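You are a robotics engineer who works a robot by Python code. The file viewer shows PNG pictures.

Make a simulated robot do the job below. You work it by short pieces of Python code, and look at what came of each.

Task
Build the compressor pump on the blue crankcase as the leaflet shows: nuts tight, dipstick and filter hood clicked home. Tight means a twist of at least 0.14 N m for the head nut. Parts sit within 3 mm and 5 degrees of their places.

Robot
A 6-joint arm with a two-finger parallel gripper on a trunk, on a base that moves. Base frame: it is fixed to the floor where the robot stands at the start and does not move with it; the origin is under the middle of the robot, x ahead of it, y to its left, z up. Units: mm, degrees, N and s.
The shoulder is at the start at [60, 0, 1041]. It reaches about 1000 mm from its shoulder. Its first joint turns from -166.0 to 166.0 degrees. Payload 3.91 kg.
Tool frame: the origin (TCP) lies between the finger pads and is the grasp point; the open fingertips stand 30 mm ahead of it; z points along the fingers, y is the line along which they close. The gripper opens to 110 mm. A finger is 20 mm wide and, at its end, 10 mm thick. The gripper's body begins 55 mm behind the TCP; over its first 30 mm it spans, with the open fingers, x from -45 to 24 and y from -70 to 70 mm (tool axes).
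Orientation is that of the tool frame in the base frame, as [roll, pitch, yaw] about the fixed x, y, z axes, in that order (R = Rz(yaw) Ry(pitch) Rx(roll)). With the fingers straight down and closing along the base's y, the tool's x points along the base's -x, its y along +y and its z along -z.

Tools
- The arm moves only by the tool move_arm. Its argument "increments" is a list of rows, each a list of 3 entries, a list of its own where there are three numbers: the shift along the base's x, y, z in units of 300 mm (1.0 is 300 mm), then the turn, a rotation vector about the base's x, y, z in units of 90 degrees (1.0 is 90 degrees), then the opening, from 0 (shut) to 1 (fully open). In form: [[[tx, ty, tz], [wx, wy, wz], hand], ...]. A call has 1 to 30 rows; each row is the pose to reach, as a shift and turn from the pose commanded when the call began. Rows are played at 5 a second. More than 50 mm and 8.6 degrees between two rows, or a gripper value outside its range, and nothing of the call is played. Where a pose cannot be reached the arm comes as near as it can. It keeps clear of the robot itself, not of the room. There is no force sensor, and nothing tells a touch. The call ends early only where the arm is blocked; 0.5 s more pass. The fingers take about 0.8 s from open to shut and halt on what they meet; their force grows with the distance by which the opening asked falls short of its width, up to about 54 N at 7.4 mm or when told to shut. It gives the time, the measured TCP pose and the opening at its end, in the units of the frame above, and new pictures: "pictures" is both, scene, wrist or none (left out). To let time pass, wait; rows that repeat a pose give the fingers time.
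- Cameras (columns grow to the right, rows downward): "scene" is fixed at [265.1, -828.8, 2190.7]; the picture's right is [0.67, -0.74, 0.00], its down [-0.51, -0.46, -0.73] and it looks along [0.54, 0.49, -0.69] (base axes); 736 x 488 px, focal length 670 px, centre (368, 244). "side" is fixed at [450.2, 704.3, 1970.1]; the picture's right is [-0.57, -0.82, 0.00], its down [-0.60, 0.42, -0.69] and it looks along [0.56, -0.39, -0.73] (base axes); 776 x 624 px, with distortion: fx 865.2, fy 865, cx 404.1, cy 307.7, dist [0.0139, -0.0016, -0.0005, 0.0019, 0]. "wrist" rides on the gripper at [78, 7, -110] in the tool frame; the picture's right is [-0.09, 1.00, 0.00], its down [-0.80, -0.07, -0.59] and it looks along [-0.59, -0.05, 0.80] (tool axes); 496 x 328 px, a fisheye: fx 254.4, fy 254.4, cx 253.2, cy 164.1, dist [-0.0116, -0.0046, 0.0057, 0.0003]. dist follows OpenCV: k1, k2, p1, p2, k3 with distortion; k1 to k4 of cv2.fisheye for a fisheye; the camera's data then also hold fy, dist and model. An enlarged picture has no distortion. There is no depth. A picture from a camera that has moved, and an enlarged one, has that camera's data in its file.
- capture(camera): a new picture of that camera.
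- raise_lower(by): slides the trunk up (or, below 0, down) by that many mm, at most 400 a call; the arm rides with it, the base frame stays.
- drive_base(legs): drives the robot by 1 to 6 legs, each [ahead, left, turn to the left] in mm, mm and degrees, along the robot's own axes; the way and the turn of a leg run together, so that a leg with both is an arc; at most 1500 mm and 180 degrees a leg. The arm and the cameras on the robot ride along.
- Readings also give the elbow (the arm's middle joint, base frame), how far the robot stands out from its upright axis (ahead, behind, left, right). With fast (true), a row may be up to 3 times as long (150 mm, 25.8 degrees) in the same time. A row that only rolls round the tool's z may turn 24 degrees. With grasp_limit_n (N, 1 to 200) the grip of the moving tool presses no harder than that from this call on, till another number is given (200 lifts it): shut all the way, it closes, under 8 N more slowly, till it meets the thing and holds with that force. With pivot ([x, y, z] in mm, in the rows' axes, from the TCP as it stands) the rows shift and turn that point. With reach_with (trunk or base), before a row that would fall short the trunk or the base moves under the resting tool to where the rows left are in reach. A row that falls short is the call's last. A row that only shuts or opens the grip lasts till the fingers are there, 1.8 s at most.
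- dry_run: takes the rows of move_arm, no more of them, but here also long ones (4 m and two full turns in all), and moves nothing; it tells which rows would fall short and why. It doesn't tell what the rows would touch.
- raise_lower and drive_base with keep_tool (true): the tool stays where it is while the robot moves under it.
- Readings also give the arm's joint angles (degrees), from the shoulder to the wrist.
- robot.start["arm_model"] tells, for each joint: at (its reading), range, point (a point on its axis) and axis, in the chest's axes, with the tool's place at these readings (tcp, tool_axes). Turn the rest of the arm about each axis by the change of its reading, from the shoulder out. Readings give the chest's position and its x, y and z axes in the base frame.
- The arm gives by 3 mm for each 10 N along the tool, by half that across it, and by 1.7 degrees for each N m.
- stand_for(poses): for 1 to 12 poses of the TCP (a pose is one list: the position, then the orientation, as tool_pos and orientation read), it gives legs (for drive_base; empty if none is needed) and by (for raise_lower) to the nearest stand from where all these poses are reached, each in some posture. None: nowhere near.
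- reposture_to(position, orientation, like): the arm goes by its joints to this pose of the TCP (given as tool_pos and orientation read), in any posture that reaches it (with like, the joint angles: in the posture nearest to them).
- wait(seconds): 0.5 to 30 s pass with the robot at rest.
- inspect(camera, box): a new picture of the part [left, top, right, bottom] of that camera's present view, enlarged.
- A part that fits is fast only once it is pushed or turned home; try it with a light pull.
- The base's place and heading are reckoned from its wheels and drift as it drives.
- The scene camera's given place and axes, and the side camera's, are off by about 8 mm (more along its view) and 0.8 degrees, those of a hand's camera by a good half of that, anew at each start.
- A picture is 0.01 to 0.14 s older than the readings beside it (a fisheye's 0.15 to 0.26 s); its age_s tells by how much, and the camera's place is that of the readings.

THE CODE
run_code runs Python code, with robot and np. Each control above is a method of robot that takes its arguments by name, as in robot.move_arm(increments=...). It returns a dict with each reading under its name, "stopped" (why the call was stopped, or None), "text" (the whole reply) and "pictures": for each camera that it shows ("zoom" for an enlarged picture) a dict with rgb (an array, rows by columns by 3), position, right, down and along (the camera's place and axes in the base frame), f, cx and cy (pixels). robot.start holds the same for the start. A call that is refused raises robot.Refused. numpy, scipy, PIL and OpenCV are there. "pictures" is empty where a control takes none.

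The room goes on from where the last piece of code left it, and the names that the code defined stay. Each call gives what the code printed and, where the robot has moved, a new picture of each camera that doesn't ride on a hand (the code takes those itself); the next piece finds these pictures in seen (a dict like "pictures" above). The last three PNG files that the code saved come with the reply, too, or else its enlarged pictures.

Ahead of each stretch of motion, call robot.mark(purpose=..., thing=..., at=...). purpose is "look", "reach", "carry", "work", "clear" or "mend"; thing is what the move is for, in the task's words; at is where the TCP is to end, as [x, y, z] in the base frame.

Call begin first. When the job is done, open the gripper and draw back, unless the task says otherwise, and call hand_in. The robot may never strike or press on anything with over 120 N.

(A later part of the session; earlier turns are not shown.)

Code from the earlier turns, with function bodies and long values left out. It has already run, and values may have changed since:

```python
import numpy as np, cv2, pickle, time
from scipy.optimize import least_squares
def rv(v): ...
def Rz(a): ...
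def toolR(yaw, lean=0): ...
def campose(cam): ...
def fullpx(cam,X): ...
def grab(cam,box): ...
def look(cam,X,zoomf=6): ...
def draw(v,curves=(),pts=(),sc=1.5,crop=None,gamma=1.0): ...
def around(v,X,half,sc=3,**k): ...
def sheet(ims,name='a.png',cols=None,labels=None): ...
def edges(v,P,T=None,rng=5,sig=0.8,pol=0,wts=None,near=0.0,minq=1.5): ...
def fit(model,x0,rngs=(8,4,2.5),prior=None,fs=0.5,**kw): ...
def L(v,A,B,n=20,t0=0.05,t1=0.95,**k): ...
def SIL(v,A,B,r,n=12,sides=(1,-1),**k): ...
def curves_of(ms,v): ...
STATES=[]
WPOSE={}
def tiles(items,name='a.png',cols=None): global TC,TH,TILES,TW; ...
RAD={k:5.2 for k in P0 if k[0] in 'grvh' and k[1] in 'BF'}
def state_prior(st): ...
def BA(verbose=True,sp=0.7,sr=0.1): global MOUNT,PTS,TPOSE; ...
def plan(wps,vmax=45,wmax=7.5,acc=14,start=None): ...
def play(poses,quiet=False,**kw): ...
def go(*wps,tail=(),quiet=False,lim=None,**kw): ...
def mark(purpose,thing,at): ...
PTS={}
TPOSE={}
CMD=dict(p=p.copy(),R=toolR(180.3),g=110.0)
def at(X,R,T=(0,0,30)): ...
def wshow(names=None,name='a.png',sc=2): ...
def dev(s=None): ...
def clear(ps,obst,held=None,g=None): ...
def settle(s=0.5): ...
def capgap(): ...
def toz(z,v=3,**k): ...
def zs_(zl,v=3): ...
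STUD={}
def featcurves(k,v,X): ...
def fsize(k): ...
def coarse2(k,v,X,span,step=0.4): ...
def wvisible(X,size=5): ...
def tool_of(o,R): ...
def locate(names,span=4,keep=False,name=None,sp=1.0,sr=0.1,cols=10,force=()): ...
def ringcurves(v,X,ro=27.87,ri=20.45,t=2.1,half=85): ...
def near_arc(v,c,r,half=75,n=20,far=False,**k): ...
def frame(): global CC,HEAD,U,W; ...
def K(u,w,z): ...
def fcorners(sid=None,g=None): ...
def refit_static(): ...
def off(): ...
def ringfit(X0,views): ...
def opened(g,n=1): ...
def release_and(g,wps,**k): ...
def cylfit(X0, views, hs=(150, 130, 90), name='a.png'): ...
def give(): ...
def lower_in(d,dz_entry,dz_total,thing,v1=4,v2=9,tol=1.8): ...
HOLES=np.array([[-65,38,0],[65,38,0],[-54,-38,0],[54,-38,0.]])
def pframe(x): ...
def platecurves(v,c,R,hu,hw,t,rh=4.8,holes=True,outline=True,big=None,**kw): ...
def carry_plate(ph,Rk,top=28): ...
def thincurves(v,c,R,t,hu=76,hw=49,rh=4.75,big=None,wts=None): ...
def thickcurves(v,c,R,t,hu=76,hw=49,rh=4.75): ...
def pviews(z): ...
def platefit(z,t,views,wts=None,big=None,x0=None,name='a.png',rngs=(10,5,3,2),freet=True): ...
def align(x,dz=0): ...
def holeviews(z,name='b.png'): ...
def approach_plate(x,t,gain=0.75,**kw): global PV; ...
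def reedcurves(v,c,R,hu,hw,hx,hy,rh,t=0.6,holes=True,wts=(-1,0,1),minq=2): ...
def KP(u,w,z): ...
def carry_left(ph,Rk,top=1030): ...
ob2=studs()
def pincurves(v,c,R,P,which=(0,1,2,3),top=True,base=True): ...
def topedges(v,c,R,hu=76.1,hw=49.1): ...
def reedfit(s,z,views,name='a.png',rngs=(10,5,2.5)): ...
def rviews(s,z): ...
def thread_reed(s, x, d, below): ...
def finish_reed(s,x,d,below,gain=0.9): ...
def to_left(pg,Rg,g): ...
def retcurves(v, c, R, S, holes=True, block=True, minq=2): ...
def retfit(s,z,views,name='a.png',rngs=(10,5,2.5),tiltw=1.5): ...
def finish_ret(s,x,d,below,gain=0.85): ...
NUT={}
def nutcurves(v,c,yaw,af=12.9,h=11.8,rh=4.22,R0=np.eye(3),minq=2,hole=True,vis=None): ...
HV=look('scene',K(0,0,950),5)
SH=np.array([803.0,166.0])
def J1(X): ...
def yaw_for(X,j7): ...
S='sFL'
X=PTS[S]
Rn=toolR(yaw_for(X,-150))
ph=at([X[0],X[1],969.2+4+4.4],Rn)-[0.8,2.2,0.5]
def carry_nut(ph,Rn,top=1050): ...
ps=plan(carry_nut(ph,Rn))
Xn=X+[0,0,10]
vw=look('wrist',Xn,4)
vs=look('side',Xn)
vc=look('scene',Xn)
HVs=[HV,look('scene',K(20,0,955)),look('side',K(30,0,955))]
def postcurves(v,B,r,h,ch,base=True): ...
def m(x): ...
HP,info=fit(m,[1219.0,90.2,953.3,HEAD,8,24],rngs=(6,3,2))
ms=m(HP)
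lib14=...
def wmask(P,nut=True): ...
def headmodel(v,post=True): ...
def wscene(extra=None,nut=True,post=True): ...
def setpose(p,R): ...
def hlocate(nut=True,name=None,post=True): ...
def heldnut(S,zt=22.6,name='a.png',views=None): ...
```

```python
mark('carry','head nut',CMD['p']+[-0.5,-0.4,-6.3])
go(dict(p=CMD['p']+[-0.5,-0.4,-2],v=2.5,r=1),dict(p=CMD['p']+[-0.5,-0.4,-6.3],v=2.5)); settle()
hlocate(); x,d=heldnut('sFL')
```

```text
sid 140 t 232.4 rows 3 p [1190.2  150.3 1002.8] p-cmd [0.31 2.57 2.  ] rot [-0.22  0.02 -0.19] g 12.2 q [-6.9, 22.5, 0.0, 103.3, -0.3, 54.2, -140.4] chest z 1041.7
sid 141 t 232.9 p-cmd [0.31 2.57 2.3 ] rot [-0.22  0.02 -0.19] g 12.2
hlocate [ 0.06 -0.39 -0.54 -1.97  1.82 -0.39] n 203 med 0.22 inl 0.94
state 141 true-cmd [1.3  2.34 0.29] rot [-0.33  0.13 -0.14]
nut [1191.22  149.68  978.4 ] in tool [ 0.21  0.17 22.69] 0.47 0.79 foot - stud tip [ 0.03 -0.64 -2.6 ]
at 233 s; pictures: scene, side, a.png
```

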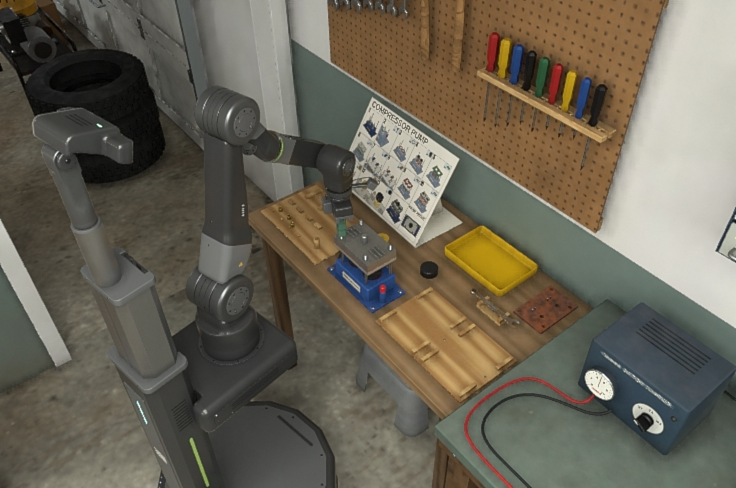

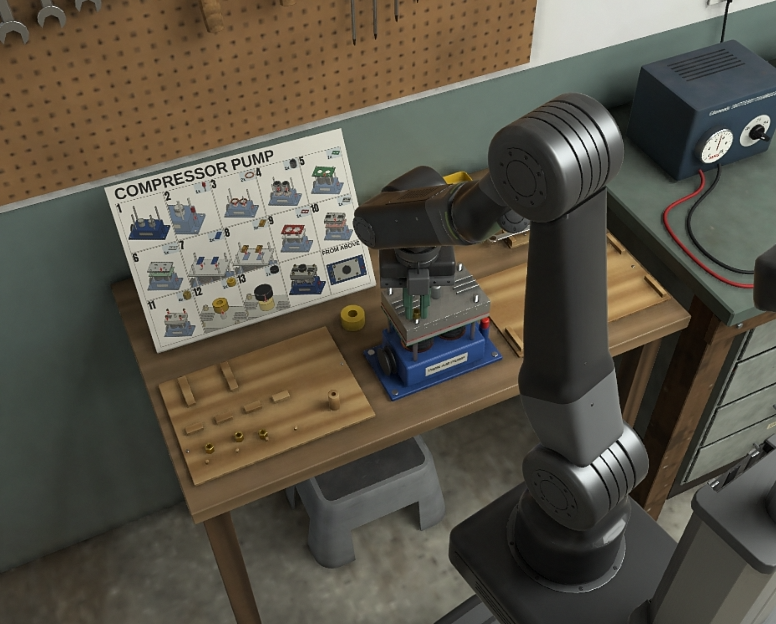

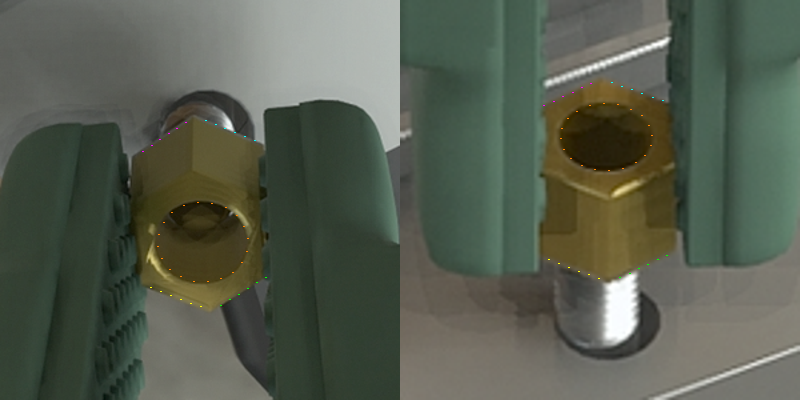

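```python
go(dict(p=CMD['p']+[0,0.3,-4],v=2.5)); settle()
hlocate(); x,d=heldnut('sFL')
```

```text
sid 142 t 234.3 rows 2 p [1190.8  151.5  997.6] p-cmd [0.91 3.47 0.8 ] rot [-0.22  0.02 -0.19] g 12.2 q [-7.1, 22.9, 0.0, 103.5, -0.3, 53.6, -140.1] chest z 1041.7
sid 143 t 234.8 p-cmd [0.91 3.47 0.7 ] rot [-0.22  0.02 -0.19] g 12.2
hlocate [ 0.27  0.57  0.05 -2.    0.37 -0.06] n 202 med 0.21 inl 0.95
state 143 true-cmd [1.23 3.46 0.38] rot [-0.31  0.04 -0.18]
nut [1191.15  151.08  974.47] in tool [ 0.19  0.22 22.71] 0.47 0.72 foot - stud tip [-0.04  0.75 -6.53]
at 235 s; pictures: scene, side, a.png
```

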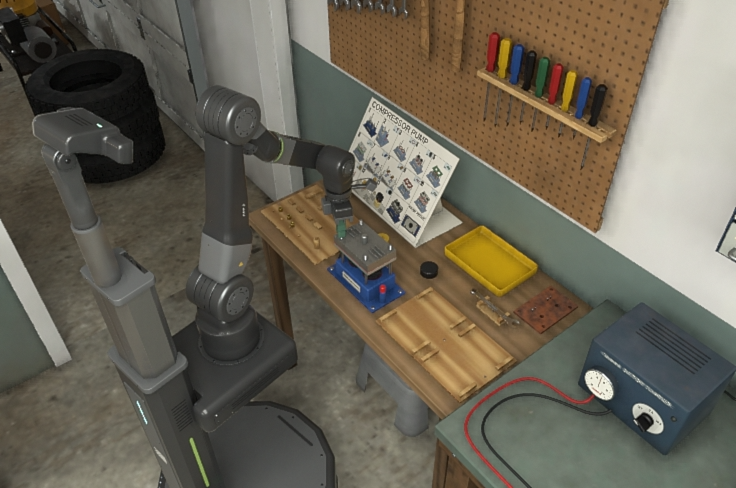

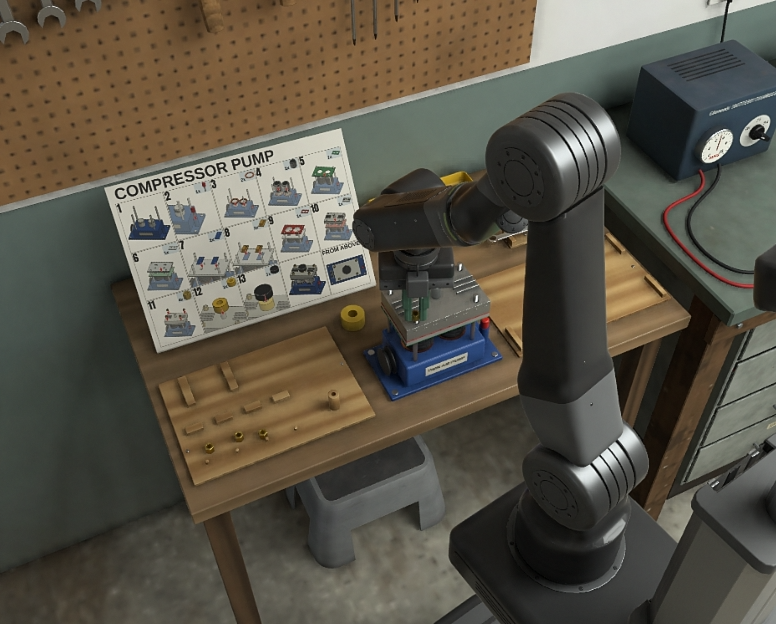

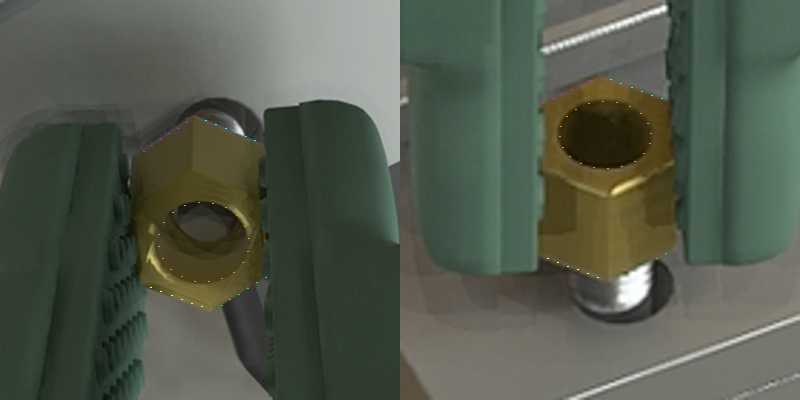

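```python
go(dict(p=CMD['p']+[0,-0.3,-6.5],v=3)); settle()
hlocate(); x,d=heldnut('sFL'); print('gap to seat',x[2]-11.8-HP[2])
```

```text
sid 144 t 235.6 rows 3 p [1189.8  150.   995. ] p-cmd [-0.09  2.27  4.7 ] rot [-0.28 -0.06 -0.19] g 12.3 q [-7.1, 23.3, 0.0, 103.9, -0.4, 52.8, -140.0] chest z 1041.9
sid 145 t 236.1 p-cmd [-0.09  2.27  4.7 ] rot [-0.28 -0.06 -0.19] g 12.2
hlocate [ 0.7   1.49 -0.66 -3.48  0.55 -0.27] n 204 med 0.21 inl 0.96
state 145 true-cmd [1.03 3.22 3.11] rot [-0.48 -0.   -0.15]
nut [1191.16  150.35  970.53] in tool [ 0.42  0.22 22.89] 0.45 0.65 foot - stud tip [ -0.03   0.02 -10.47]
gap to seat 5.110837974601964
at 236 s; pictures: scene, side, a.png
```

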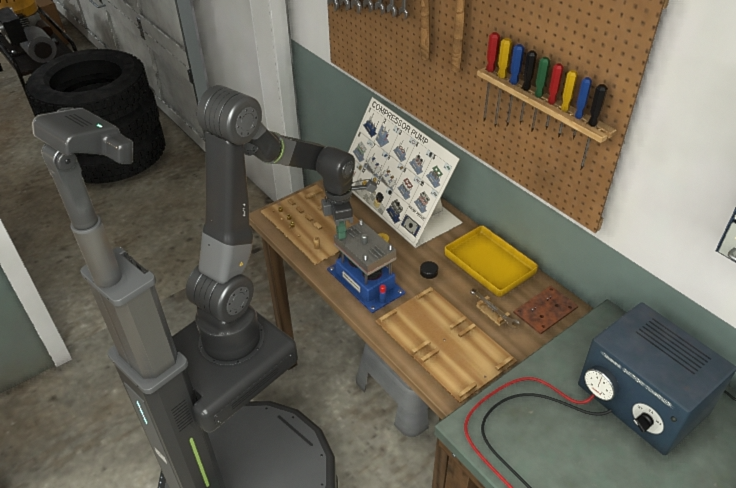

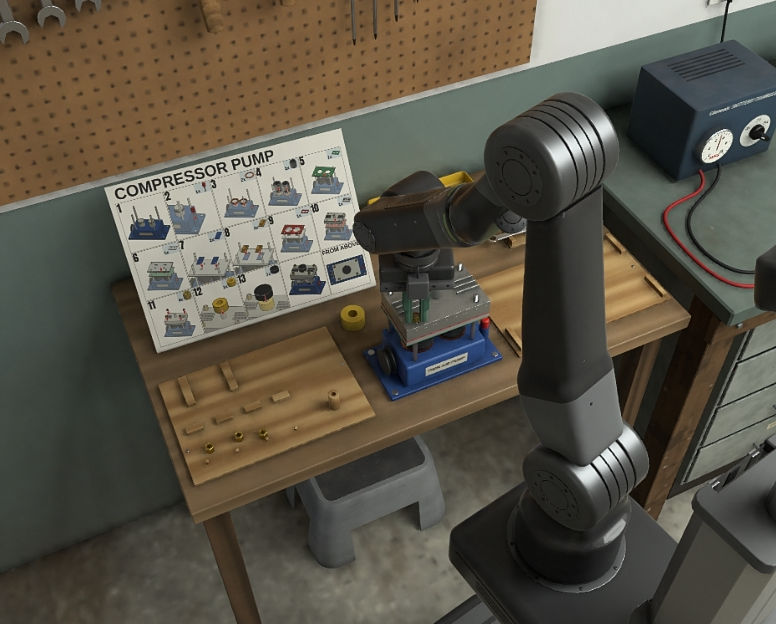

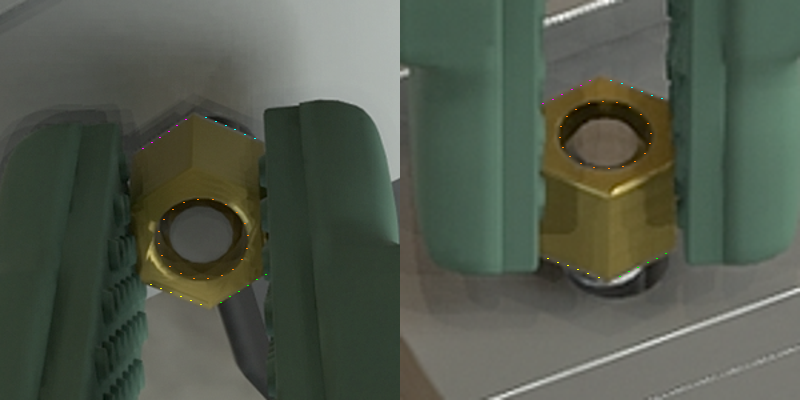

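```python
lib15=r'''
def roll(deg,dz=0,start=None,wmax=23,g=None,dxy=(0,0)):
    p0,R0,g0=start or (CMD['p'],CMD['R'],CMD['g'])
    n=int(np.ceil(abs(deg)/wmax+1)); w=np.ones(n); 
    if n>2: w[0]=w[-1]=0.5
    f=np.cumsum(w)/w.sum()
    return [(p0+np.array([dxy[0],dxy[1],dz])*t,Rz(deg*t)@R0,g0 if g is None else g) for t in f]
def nutnow(S,z0,yaw0,name='a.png',cams=('wrist','side','scene'),show=True):
    """height and turn of a nut on its stud"""
    X=PTS[S]; c0=np.array([X[0],X[1],z0]); views=[look(c,c0-[0,0,5],5 if c=='wrist' else 6) for c in cams]
    p,R=TPOSE[len(STATES)-1]; g=STATES[-1]['g']
    def free(v,P):
        # not hidden behind a finger
        Q=(P-p)@R; cam=(v.pose()[0]-p)@R; ok=np.ones(len(P),bool); D=cam-Q; D/=np.linalg.norm(D,axis=1)[:,None]
        for s in np.arange(0.0,130,1.0):
            Y=Q+s*D; ok&=~((np.abs(Y[:,0])<10.5)&(np.abs(Y[:,1])>g/2-0.5)&(np.abs(Y[:,1])<g/2+15)&(Y[:,2]<30.5)&(Y[:,2]>-55))
            ok&=~((Y[:,0]<24)&(Y[:,0]>-30)&(np.abs(Y[:,1])<62)&(Y[:,2]<-55)&(Y[:,2]>-95)&(v.cam!='wrist'))
        return ok
    masks=[[free(v,q[1]) for q in nutcurves(v,c0,yaw0,vis=(c0,yaw0))] for v in views]
    def m(x):
        o=[]
        for v,mk in zip(views,masks):
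            for q,k in zip(nutcurves(v,np.array([X[0]+x[2],X[1]+x[3],x[0]]),x[1],vis=(c0,yaw0)),mk):
                if k.sum()>=2: o.append((v,q[1][k],q[2][k],q[3]))
        return o
    x,info=fit(m,[z0,yaw0,0,0],rngs=(9,5,2.5),prior=lambda y:np.array(y[2:])*6)
    ty=np.degrees(np.arctan2(R[1,1],R[0,1]))
    print('nut top %.2f gap %.2f yaw %.1f (hand %.1f, lag %.1f) xy'%(x[0],x[0]-11.8-HP[2],x[1]%60,ty%60,(x[1]-ty+30)%60-30),x[2:],round(info['med'],2),round(info['inl'],2))
    ms=m(x)
    if name: tiles([(v,c0-[0,0,6],{'wrist':130,'side':60,'scene':45}[v.cam],180/{'wrist':130,'side':60,'scene':45}[v.cam],dict(curves=curves_of(ms,v),gamma=0.75)) for v in views],name)
    return x
def handyaw(): 
    R=TPOSE[len(STATES)-1][1]; return np.degrees(np.arctan2(R[1,1],R[0,1]))
'''
open('lib.py','a').write(lib15); exec(lib15)
mark('work','head nut',CMD['p'])
play(roll(-300)); settle()
p,R=hlocate()
x=nutnow('sFL',(p+R@[0,0,22.8])[2],handyaw())
```

```text
sid 146 t 239.5 rows 15 p [1189.2  149.9  992.9] p-cmd [-0.69  2.17  2.6 ] rot [-0.14  0.04  0.21] g 12.3 q [-6.9, 23.5, 0.0, 103.8, -0.2, 52.8, 159.3] chest z 1041.8
sid 147 t 240.0 p-cmd [-0.69  2.17  2.6 ] rot [-0.14  0.04  0.21] g 12.3
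hlocate [ 0.79  0.46  0.08  0.3  -4.77  0.21] n 103 med 0.24 inl 0.85
state 147 true-cmd [0.9  2.71 2.35] rot [-0.11 -0.19  0.23]
nut top 968.58 gap 3.17 yaw 37.4 (hand 58.2, lag -20.8) xy [ 0.06 -1.01] 0.7 0.61
at 240 s; pictures: scene, side, a.png
```

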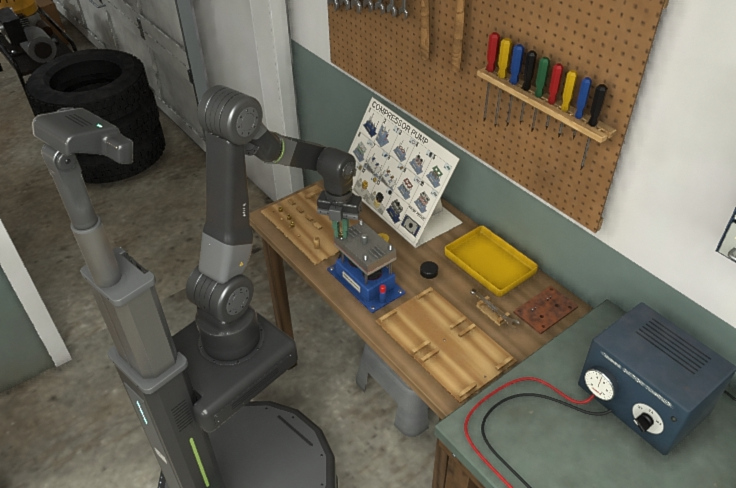

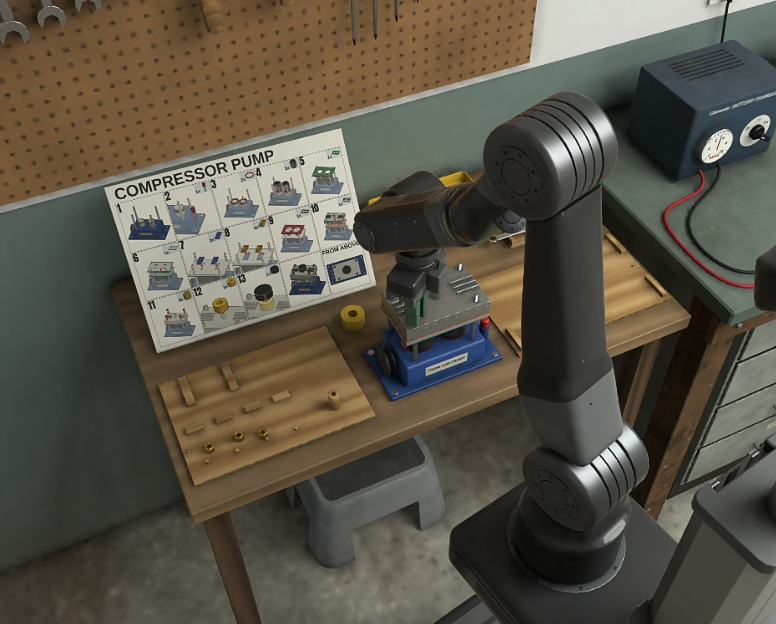

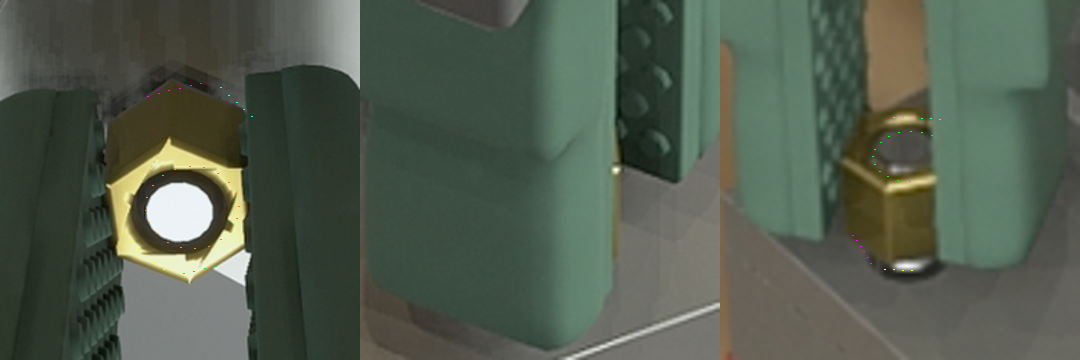

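```python
def roll(deg,dz=0,start=None,wmax=23.5,g=None,dxy=(0,0)):
    p0,R0,g0=start or (CMD['p'],CMD['R'],CMD['g'])
    n=int(np.ceil(abs(deg)/wmax+1)); w=np.ones(n); w[0]=w[-1]=0.5
    f=np.cumsum(w)/w.sum()
    return [(p0+np.array([dxy[0],dxy[1],dz])*t,Rz(deg*t)@R0,g0 if g is None else g) for t in f]
def nutside(S,z0,yaw0,name='a.png',cam='side'):
    X=PTS[S]; c0=np.array([X[0],X[1],z0]); v=look(cam,c0-[0,0,5]); best=None
    for dz in (-1,0,1):
      for dy in (0,-20,20):
        vis=(c0,yaw0+dy)
        m=lambda x:nutcurves(v,np.array([X[0]+x[2],X[1]+x[3],x[0]]),x[1],vis=vis)
        x,info=fit(m,[z0+dz,yaw0+dy,0,0],rngs=(3,2),prior=lambda y:np.array(y[2:])*15)
        sc=np.mean(np.concatenate([np.sqrt(np.maximum(o[3],0))*o[2] for o in info['ob']]))*info['inl']
        if best is None or sc>best[0]: best=(sc,x,info,m(x))
    _,x,info,ms=best
    print('nut top %.2f gap %.2f yaw %.1f lag %.1f'%(x[0],x[0]-11.8-HP[2],x[1]%60,(x[1]-yaw0+30)%60-30),x[2:],round(info['med'],2),round(info['inl'],2))
    im=around(v,c0-[0,0,6],50,3.5,curves=curves_of(ms,v),gamma=0.75)
    if name: im.save(name)
    return x,im
def cmdyaw(): return np.degrees(np.arctan2(CMD['R'][1,1],CMD['R'][0,1]))
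st0=(CMD['p'].copy(),CMD['R'],20.)
play([st0]+roll(300,dz=0.8,start=st0)); settle()
x,im=nutside('sFL',969.5,cmdyaw())
hlocate(nut=True); print(fcorners().mean(0))
```

```text
sid 148 t 243.8 rows 15 p [1190.2  149.7  991.9] p-cmd [0.31 1.97 0.8 ] rot [-0.12  0.19  0.11] g 20.4 q [-6.8, 23.6, 0.0, 104.0, -0.2, 52.5, -140.9] chest z 1041.7
sid 149 t 244.3 p-cmd [0.31 1.97 0.9 ] rot [-0.08  0.05 -0.09] g 20.4
nut top 969.38 gap 3.97 yaw 59.4 lag 1.4 [-0.02 -0.03] 0.34 0.92
hlocate [ 0.16  0.29 -0.27 -0.27  0.14  0.48] n 189 med 0.25 inl 0.91
state 149 true-cmd [ 0.84  2.19 -0.23] rot [-0.09  0.1  -0.03]
[1190.68  149.87  960.87]
at 244 s; pictures: scene, side, a.png
```

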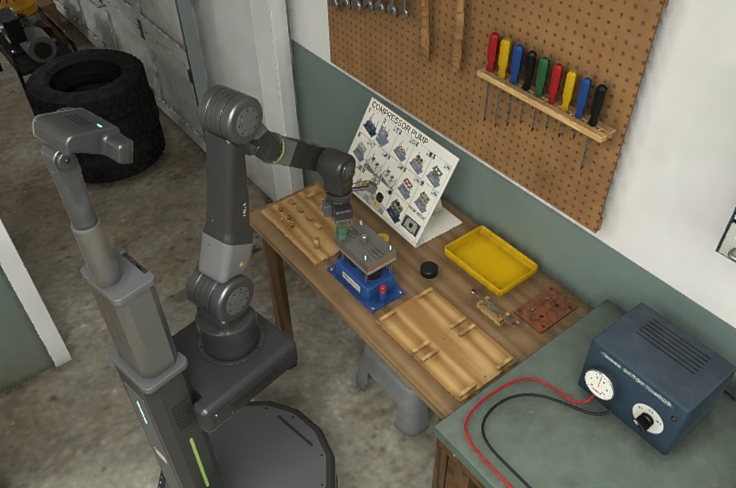

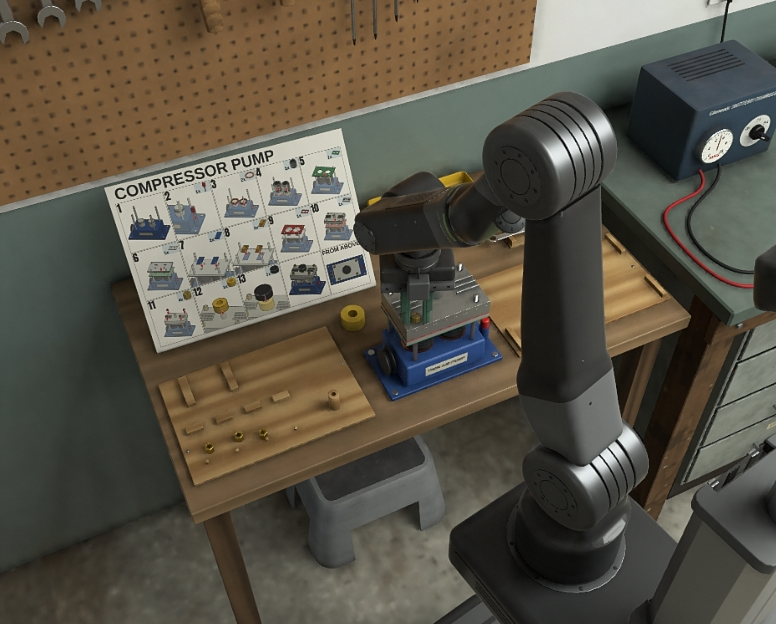

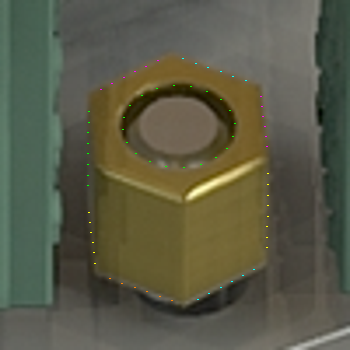

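```python
def stroke(deg=300,back=300,dz_end=0,feed=None):
    p0,R0=CMD['p'].copy(),CMD['R']; feed=-1.25*deg/360 if feed is None else feed
    a=[(p0,R0,0.)]; a+=roll(-deg,dz=feed,start=a[-1]); a+=[(a[-1][0],a[-1][1],20.)]
    a+=roll(back,dz=-feed+dz_end,start=a[-1]); return a
mark('work','head nut',CMD['p'])
ims=[]
for i in range(3):
    play(stroke(),grasp_limit_n=40)
    x,im=nutside('sFL',x[0]-1.05,cmdyaw(),name=None); ims.append(im)
    if abs((x[1]-cmdyaw()+30)%60-30)>8: break
sheet(ims,'a.png')
```

```text
sid 150 t 251.7 rows 30 p [1189.2  150.6  991. ] p-cmd [-0.69  2.87 -0.1 ] rot [0.07 0.31 0.21] g 20.3 q [-6.9, 23.7, 0.0, 103.8, 0.0, 52.7, -141.0] chest z 1041.7
nut top 968.26 gap 2.85 yaw 59.4 lag 1.4 [-0.01 -0.06] 0.23 0.94
sid 151 t 259.4 rows 30 p [1190.   151.6  990.6] p-cmd [ 0.11  3.87 -0.5 ] rot [-0.08  0.05  0.11] g 20.4 q [-7.0, 23.5, 0.0, 103.9, -0.1, 52.6, -140.8] chest z 1041.7
nut top 967.24 gap 1.82 yaw 57.7 lag -0.2 [-0.01 -0.15] 0.19 0.86
sid 152 t 266.7 rows 30 p [1189.1  149.2  991.2] p-cmd [-0.79  1.47  0.1 ] rot [-0.06  0.28  0.11] g 20.3 q [-6.6, 23.6, 0.0, 104.0, 0.1, 52.6, -141.2] chest z 1041.7
nut top 966.29 gap 0.88 yaw 0.1 lag 2.1 [-0.01 -0.05] 0.27 0.93
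at 267 s; pictures: scene, side, a.png
```

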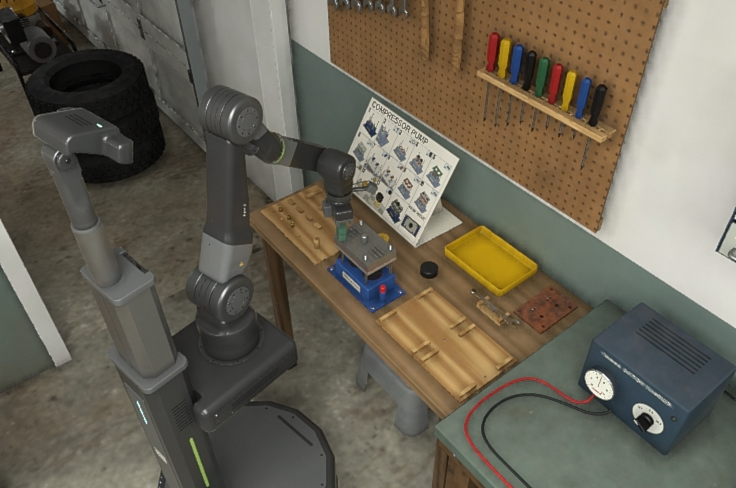

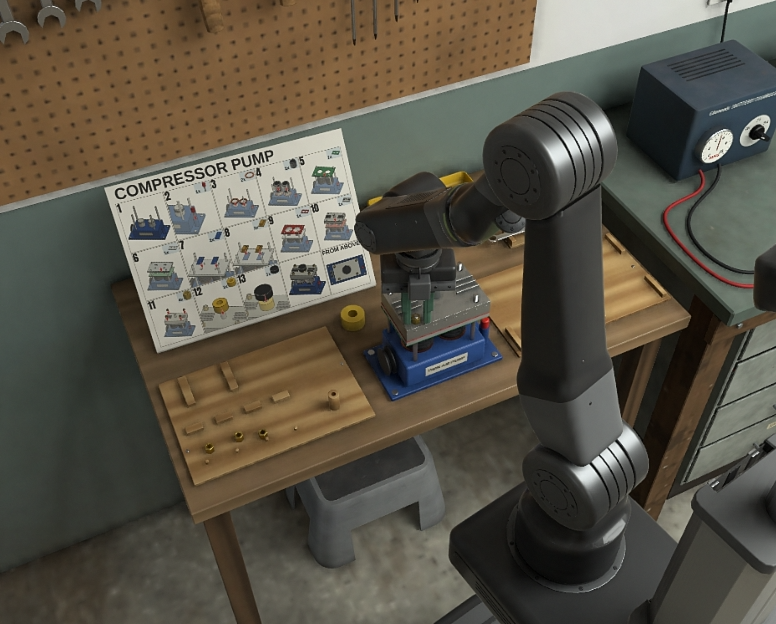

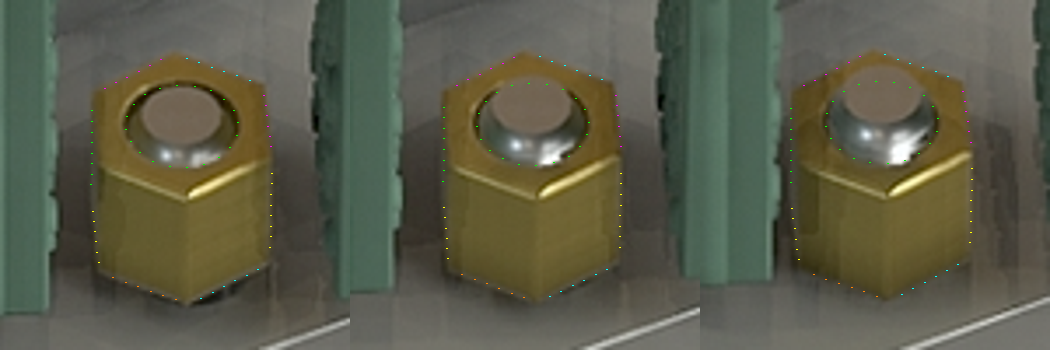

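```python
def wnut(half=110,sc=1.6):
    p,R=state_prior(STATES[-1]); campose('wrist'); p,R=tool_of(*campose('wrist')); X=p+R@[0,0,27]
    v=look('wrist',X,6); return around(v,X,half,sc,gamma=0.7)
p1=CMD['p']+[0,0,-1.8]
a=[(p1,CMD['R'],20.),(p1,CMD['R'],0.)]; a+=roll(-170,dz=-0.6,start=a[-1])
play(a,grasp_limit_n=40); turned=170; ims=[wnut()]; labs=[turned]
g0=STATES[-1]['g']
while turned<300 and STATES[-1]['g']<12.7:
    play(roll(-20,wmax=20)); turned+=20; ims.append(wnut()); labs.append(turned)
print(turned)
sheet(ims[-5:],'a.png',labels=labs[-5:])
```

```text
sid 153 t 269.6 rows 11 p [1190.   148.5  989.3] p-cmd [0.11 0.77 0.6 ] rot [-0.02 -0.32  0.31] g 12.1 q [-6.8, 23.7, 0.0, 104.3, 0.0, 51.6, 28.9] chest z 1041.8
sid 154 t 270.4 rows 2 p [1189.9  148.4  989.2] p-cmd [0.01 0.67 0.5 ] rot [-0.12 -0.43  0.21] g 12.1 q [-6.9, 23.6, 0.0, 104.3, -0.2, 51.5, 49.2] chest z 1041.7
sid 155 t 271.1 rows 2 p [1189.8  148.2  989.2] p-cmd [-0.09  0.47  0.5 ] rot [ 0.09 -0.18  0.21] g 12.1 q [-6.8, 23.8, 0.0, 104.2, 0.0, 51.8, 68.9] chest z 1041.7
sid 156 t 271.8 rows 2 p [1189.6  148.3  989.1] p-cmd [-0.29  0.57  0.4 ] rot [-0.17 -0.23  0.21] g 12.1 q [-6.9, 23.7, 0.0, 104.3, -0.2, 51.7, 89.1] chest z 1041.7
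sid 157 t 272.5 rows 2 p [1189.5  148.3  989.1] p-cmd [-0.39  0.57  0.4 ] rot [-0.12 -0.08  0.11] g 12.1 q [-6.8, 23.9, 0.0, 104.1, -0.1, 52.0, 109.0] chest z 1041.7
sid 158 t 273.2 rows 2 p [1188.7  148.7  988.6] p-cmd [-1.19  0.97 -0.1 ] rot [-0.28 -0.06  0.41] g 12.1 q [-7.0, 23.9, 0.0, 104.2, -0.3, 52.0, 129.2] chest z 1041.9
sid 159 t 274.0 rows 2 p [1188.6  148.9  988.5] p-cmd [-1.29  1.17 -0.2 ] rot [-0.3  -0.11  0.31] g 12.1 q [-7.0, 23.9, 0.0, 104.2, -0.3, 52.0, 149.1] chest z 1041.9
sid 160 t 274.7 rows 2 p [1188.6  149.1  988.5] p-cmd [-1.29  1.37 -0.2 ] rot [-0.22  0.03  0.41] g 12.2 q [-7.0, 23.9, 0.0, 104.1, -0.3, 52.1, 169.2] chest z 1041.9
310
at 275 s; pictures: scene, side, a.png
```

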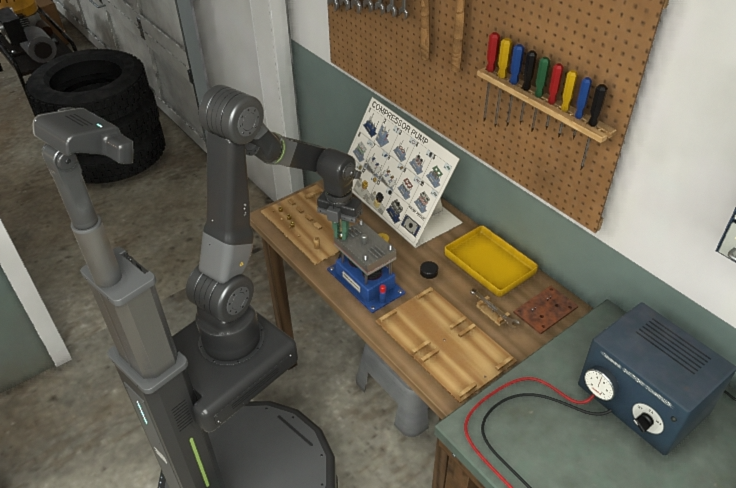

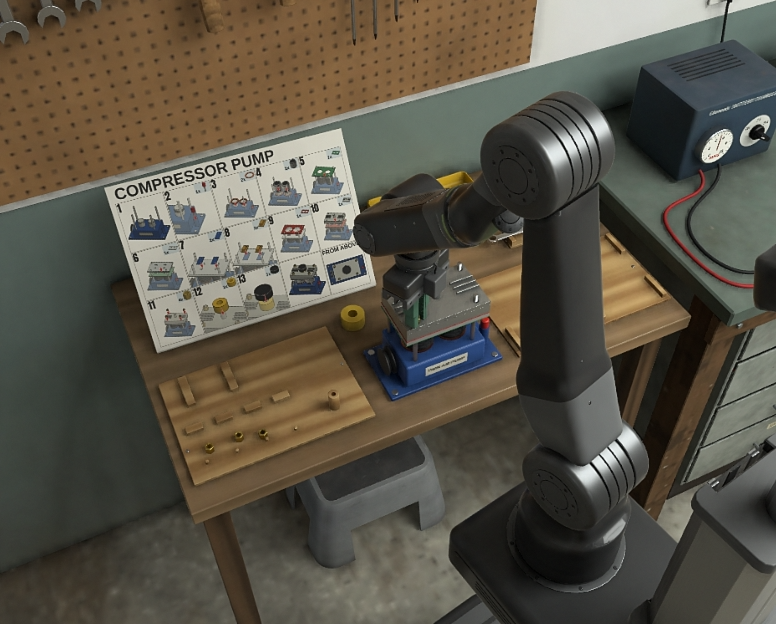

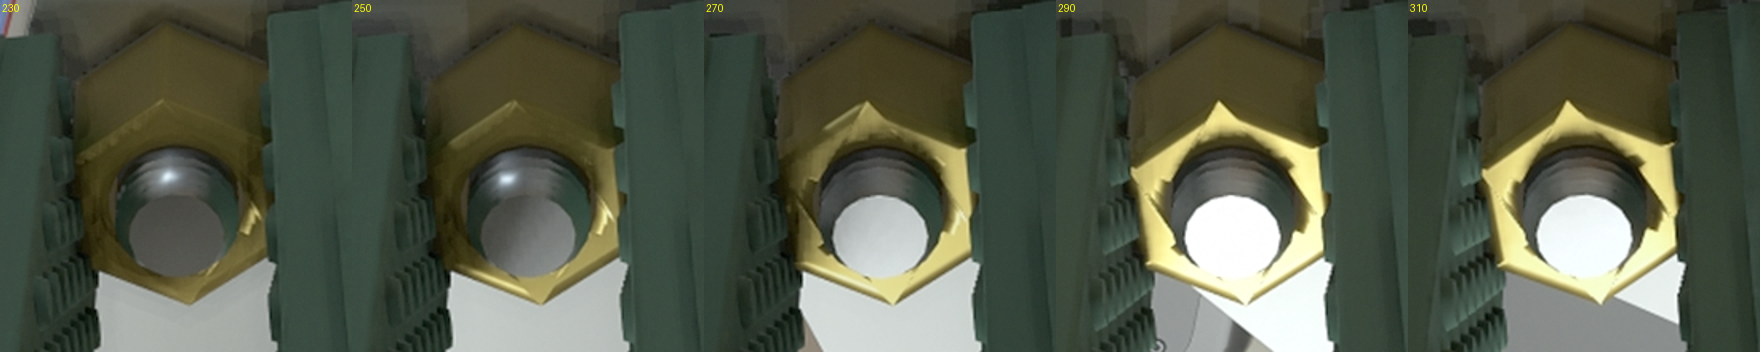

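```python
vs=look('side',K(0,0,930),5); vc=look('scene',K(0,0,930),5)
c,R=pframe(HP[:4])
def outl(z): 
    Q=[c+R@np.array([a*76.1,b*49.1,z-HP[2]]) for a,b in ((-1,-1),(1,-1),(1,1),(-1,1))]
    return np.vstack([np.linspace(Q[i],Q[(i+1)%4],40) for i in range(4)])
tiles([(vs,K(0,0,935),290,1.4,dict(curves=[outl(953.6)],gamma=0.8)),(vc,K(0,0,935),200,2.03,dict(curves=[outl(953.6)],gamma=0.8))],'a.png')
```

```text
at 275 s; pictures: a.png
```

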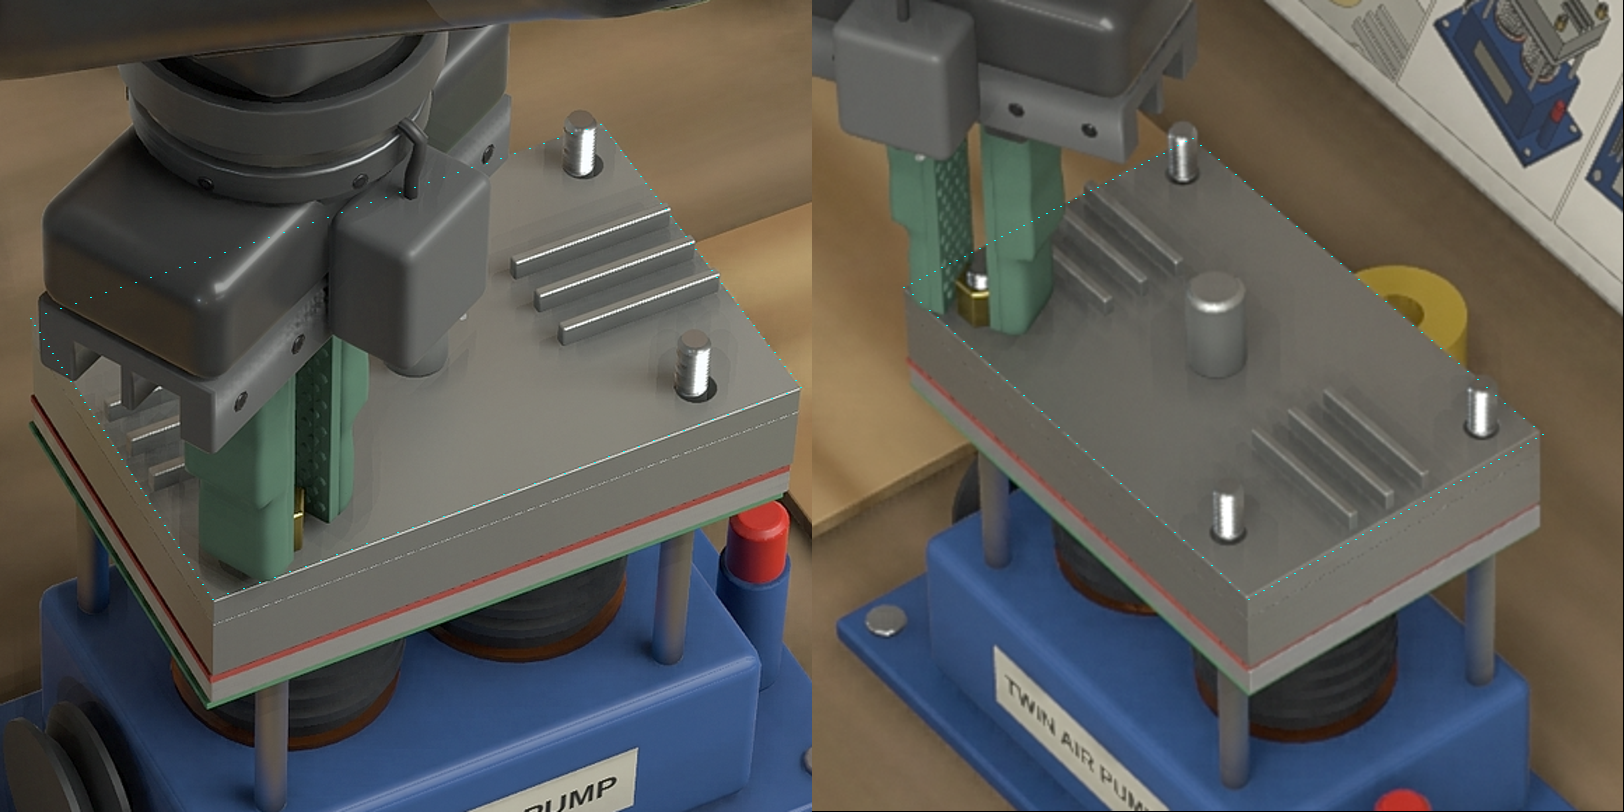

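```python
st0=(CMD['p'].copy(),CMD['R'],20.)
up=(st0[0]+[0,0,2.4],st0[1],20.)
a=[st0,up]+roll(120,start=up)
play(a); settle()
x,im=nutside('sFL',965.3,cmdyaw(),name=None)
sheet([im,wnut()],'a.png')
```

```text
sid 161 t 277.4 rows 9 p [1188.3  149.4  992.8] p-cmd [-1.59  1.67  1.7 ] rot [-0.08  0.21  0.11] g 20.3 q [-6.8, 23.5, 0.0, 103.8, 0.0, 52.9, 49.1] chest z 1042.2
sid 162 t 277.9 p-cmd [-1.59  1.67  1.8 ] rot [-0.08  0.21 -0.09] g 20.3
nut top 965.31 gap -0.10 yaw 54.4 lag 6.4 [0. 0.] 0.46 0.94
at 278 s; pictures: scene, side, a.png
```

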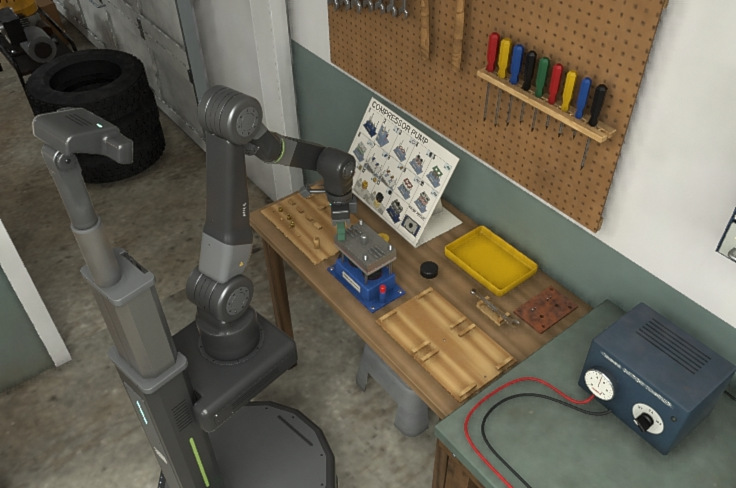

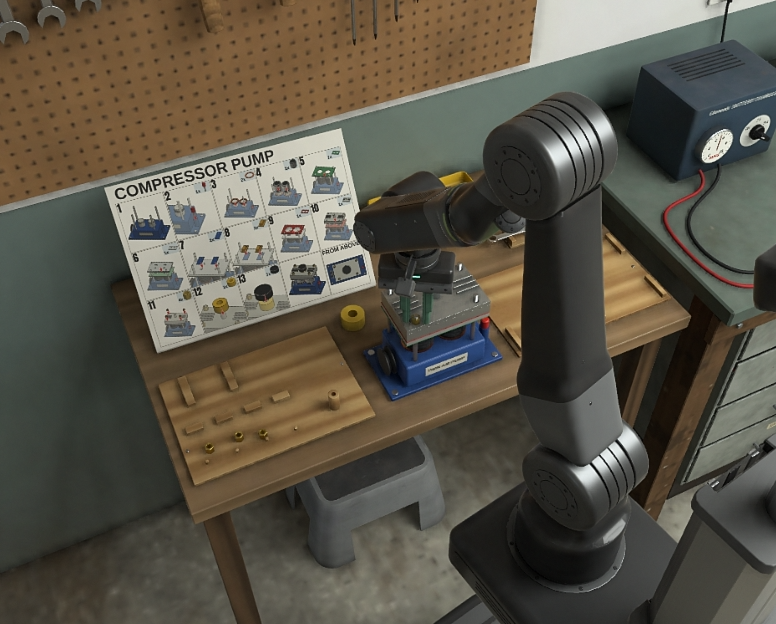

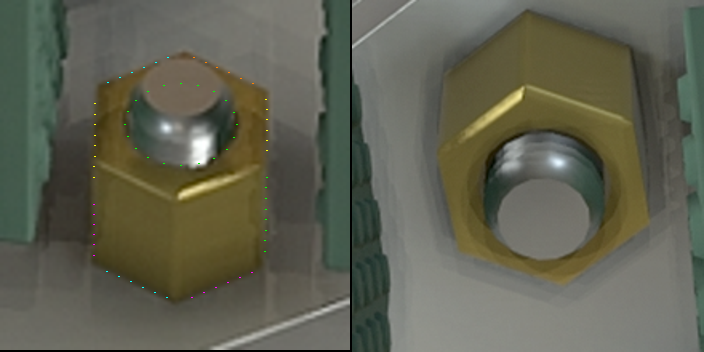

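```python
p1=CMD['p']+[0,0,-2.8]; R1=Rz(5)@CMD['R']
a=[(p1,R1,20.),(p1,R1,0.)]; a+=roll(-20,wmax=14,start=a[-1])
play(a,grasp_limit_n=40); turned=20; ims=[wnut()]; labs=[(turned,STATES[-1]['g'])]
while turned<110 and STATES[-1]['g']<12.9:
    play(roll(-15,wmax=15)); turned+=15; ims.append(wnut()); labs.append((turned,STATES[-1]['g']))
sheet(ims[-5:],'a.png',labels=labs[-5:])
```

```text
sid 163 t 280.0 rows 5 p [1189.9  150.7  988.8] p-cmd [0.01 2.97 0.5 ] rot [0.31 0.08 0.31] g 12.3 q [-6.7, 23.9, 0.0, 104.0, 0.4, 52.1, 63.4] chest z 1042.2
sid 164 t 280.8 rows 2 p [1189.9  150.9  988.7] p-cmd [0.01 3.17 0.4 ] rot [ 0.16 -0.16  0.81] g 12.5 q [-6.7, 23.8, 0.0, 104.2, 0.4, 51.8, 78.2] chest z 1042.2
sid 165 t 281.7 rows 2 p [1190.2  150.3  988.6] p-cmd [0.31 2.57 0.3 ] rot [ 0.11 -0.19  0.31] g 13.5 q [-6.8, 23.8, 0.0, 104.2, 0.1, 51.8, 93.8] chest z 1042.2
at 282 s; pictures: scene, side, a.png
```

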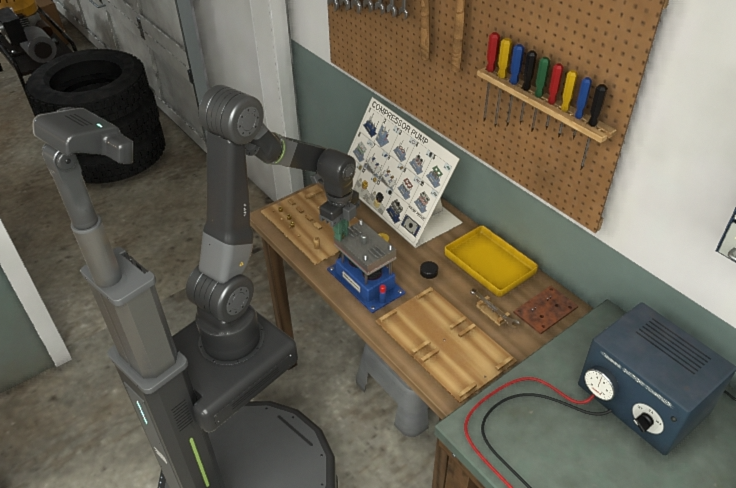

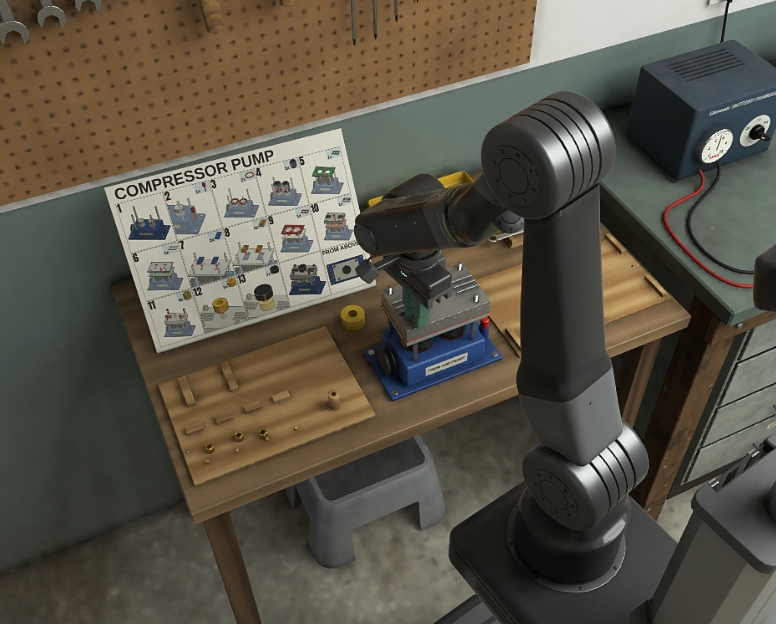

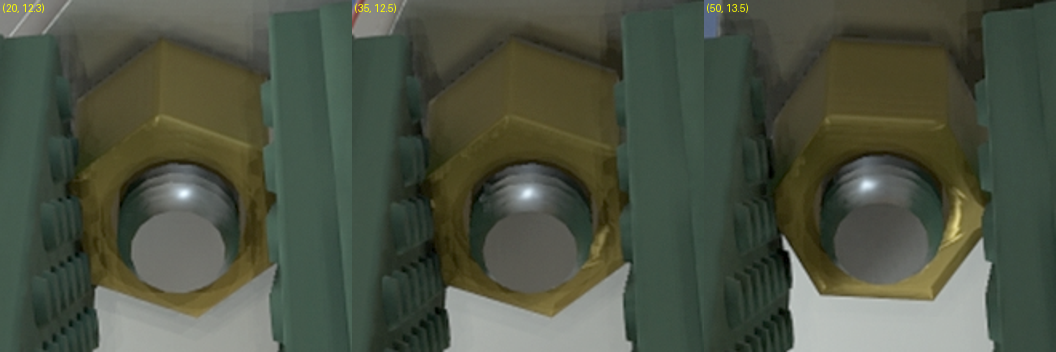

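```python
def fetch_nut(k,yaw,ztip,OFF=(0.8,2.6,0)):
    p0=CMD['p'].copy()
    mark('clear','head nut',p0+[0,0,50])
    play(opened(22),quiet=True)
    x=NUT[k]; Rg=toolR(yaw,0); pg=at([x[0],x[1],ztip],Rg)-np.array(OFF)
    y0=np.degrees(np.arctan2(CMD['R'][1,0],CMD['R'][0,0])); y0=y0%360
    if y0>352: y0-=360
    ym=lambda t:toolR(y0+(yaw-y0)*t)
    wps=[dict(p=[p0[0],p0[1],1048],r=25,v=30),dict(p=[0.6*p0[0]+0.4*pg[0],0.6*p0[1]+0.4*pg[1],1050],R=ym(0.45),r=60),dict(p=pg+[0,-5,120],R=Rg,g=24,r=70),dict(p=pg+[0,0,25],r=10),dict(p=pg,v=10)]
    ps=plan(wps,wmax=8.2); clear(ps[3:],ob2)
    mark('reach','head nut',pg)
    play(ps); settle()
    locate([k,'nail2','nail']+[q for q in LEFT if q!=k],force=[k])
    X=PTS[k]; F=fcorners(); print('tips',F.mean(0),X)
    vv=[look('wrist',X,4),look('side',X),look('scene',X)]
    tiles([(v,X,h,190/h,dict(pts=[F],gamma=0.75)) for v,h in zip(vv,(150,80,60))],'a.png')
    return X-F.mean(0)
RAD['nail']=2.6
LEFT=['nut1','nut2','nut3']
print(cmdyaw()+90)
e=fetch_nut('nut3',270+NUT['nut3'][3]+60,811.2)
vc=look('scene',PTS['sFL']); x,im=nutside('sFL',965.2,30,name='b.png',cam='scene')
```

```text
92.98830986281462
clearance [(('sFL', 'finger'), 46.9), (('post', 'finger'), 56.7), (('holder', 'body'), 69.2), (('sBL', 'finger'), 70.5), (('holder', 'finger'), 89.3)]
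sid 167 t 293.2 rows 45 p [1239.6  419.9  841.9] p-cmd [1.19 2.84 0.7 ] rot [-0.33 -0.14 -0.18] g 23.7 q [-37.2, 50.5, 0.0, 88.6, -0.5, 40.9, -131.7] chest z 1041.1
sid 168 t 293.7 p-cmd [1.19 2.94 0.7 ] rot [-0.31 -0.04 -0.18] g 23.7
locate {'nut3': 0.7, 'nail': 0.8, 'nut1': 1.7} vs reading [-0.15 -0.44 -0.16  0.02  0.26  1.4 ] sd [0.19 0.18 0.3 ]
state 168 true-cmd [1.43 2.37 0.39] rot [-0.26 -0.01  0.01]
tips [1239.85  419.29  811.59] [1239.21  419.66  816.7 ]
nut top 965.25 gap -0.16 yaw 26.9 lag -3.1 [ 0.1  -0.01] 0.12 0.93
at 294 s; pictures: scene, side, a.png, b.png
```

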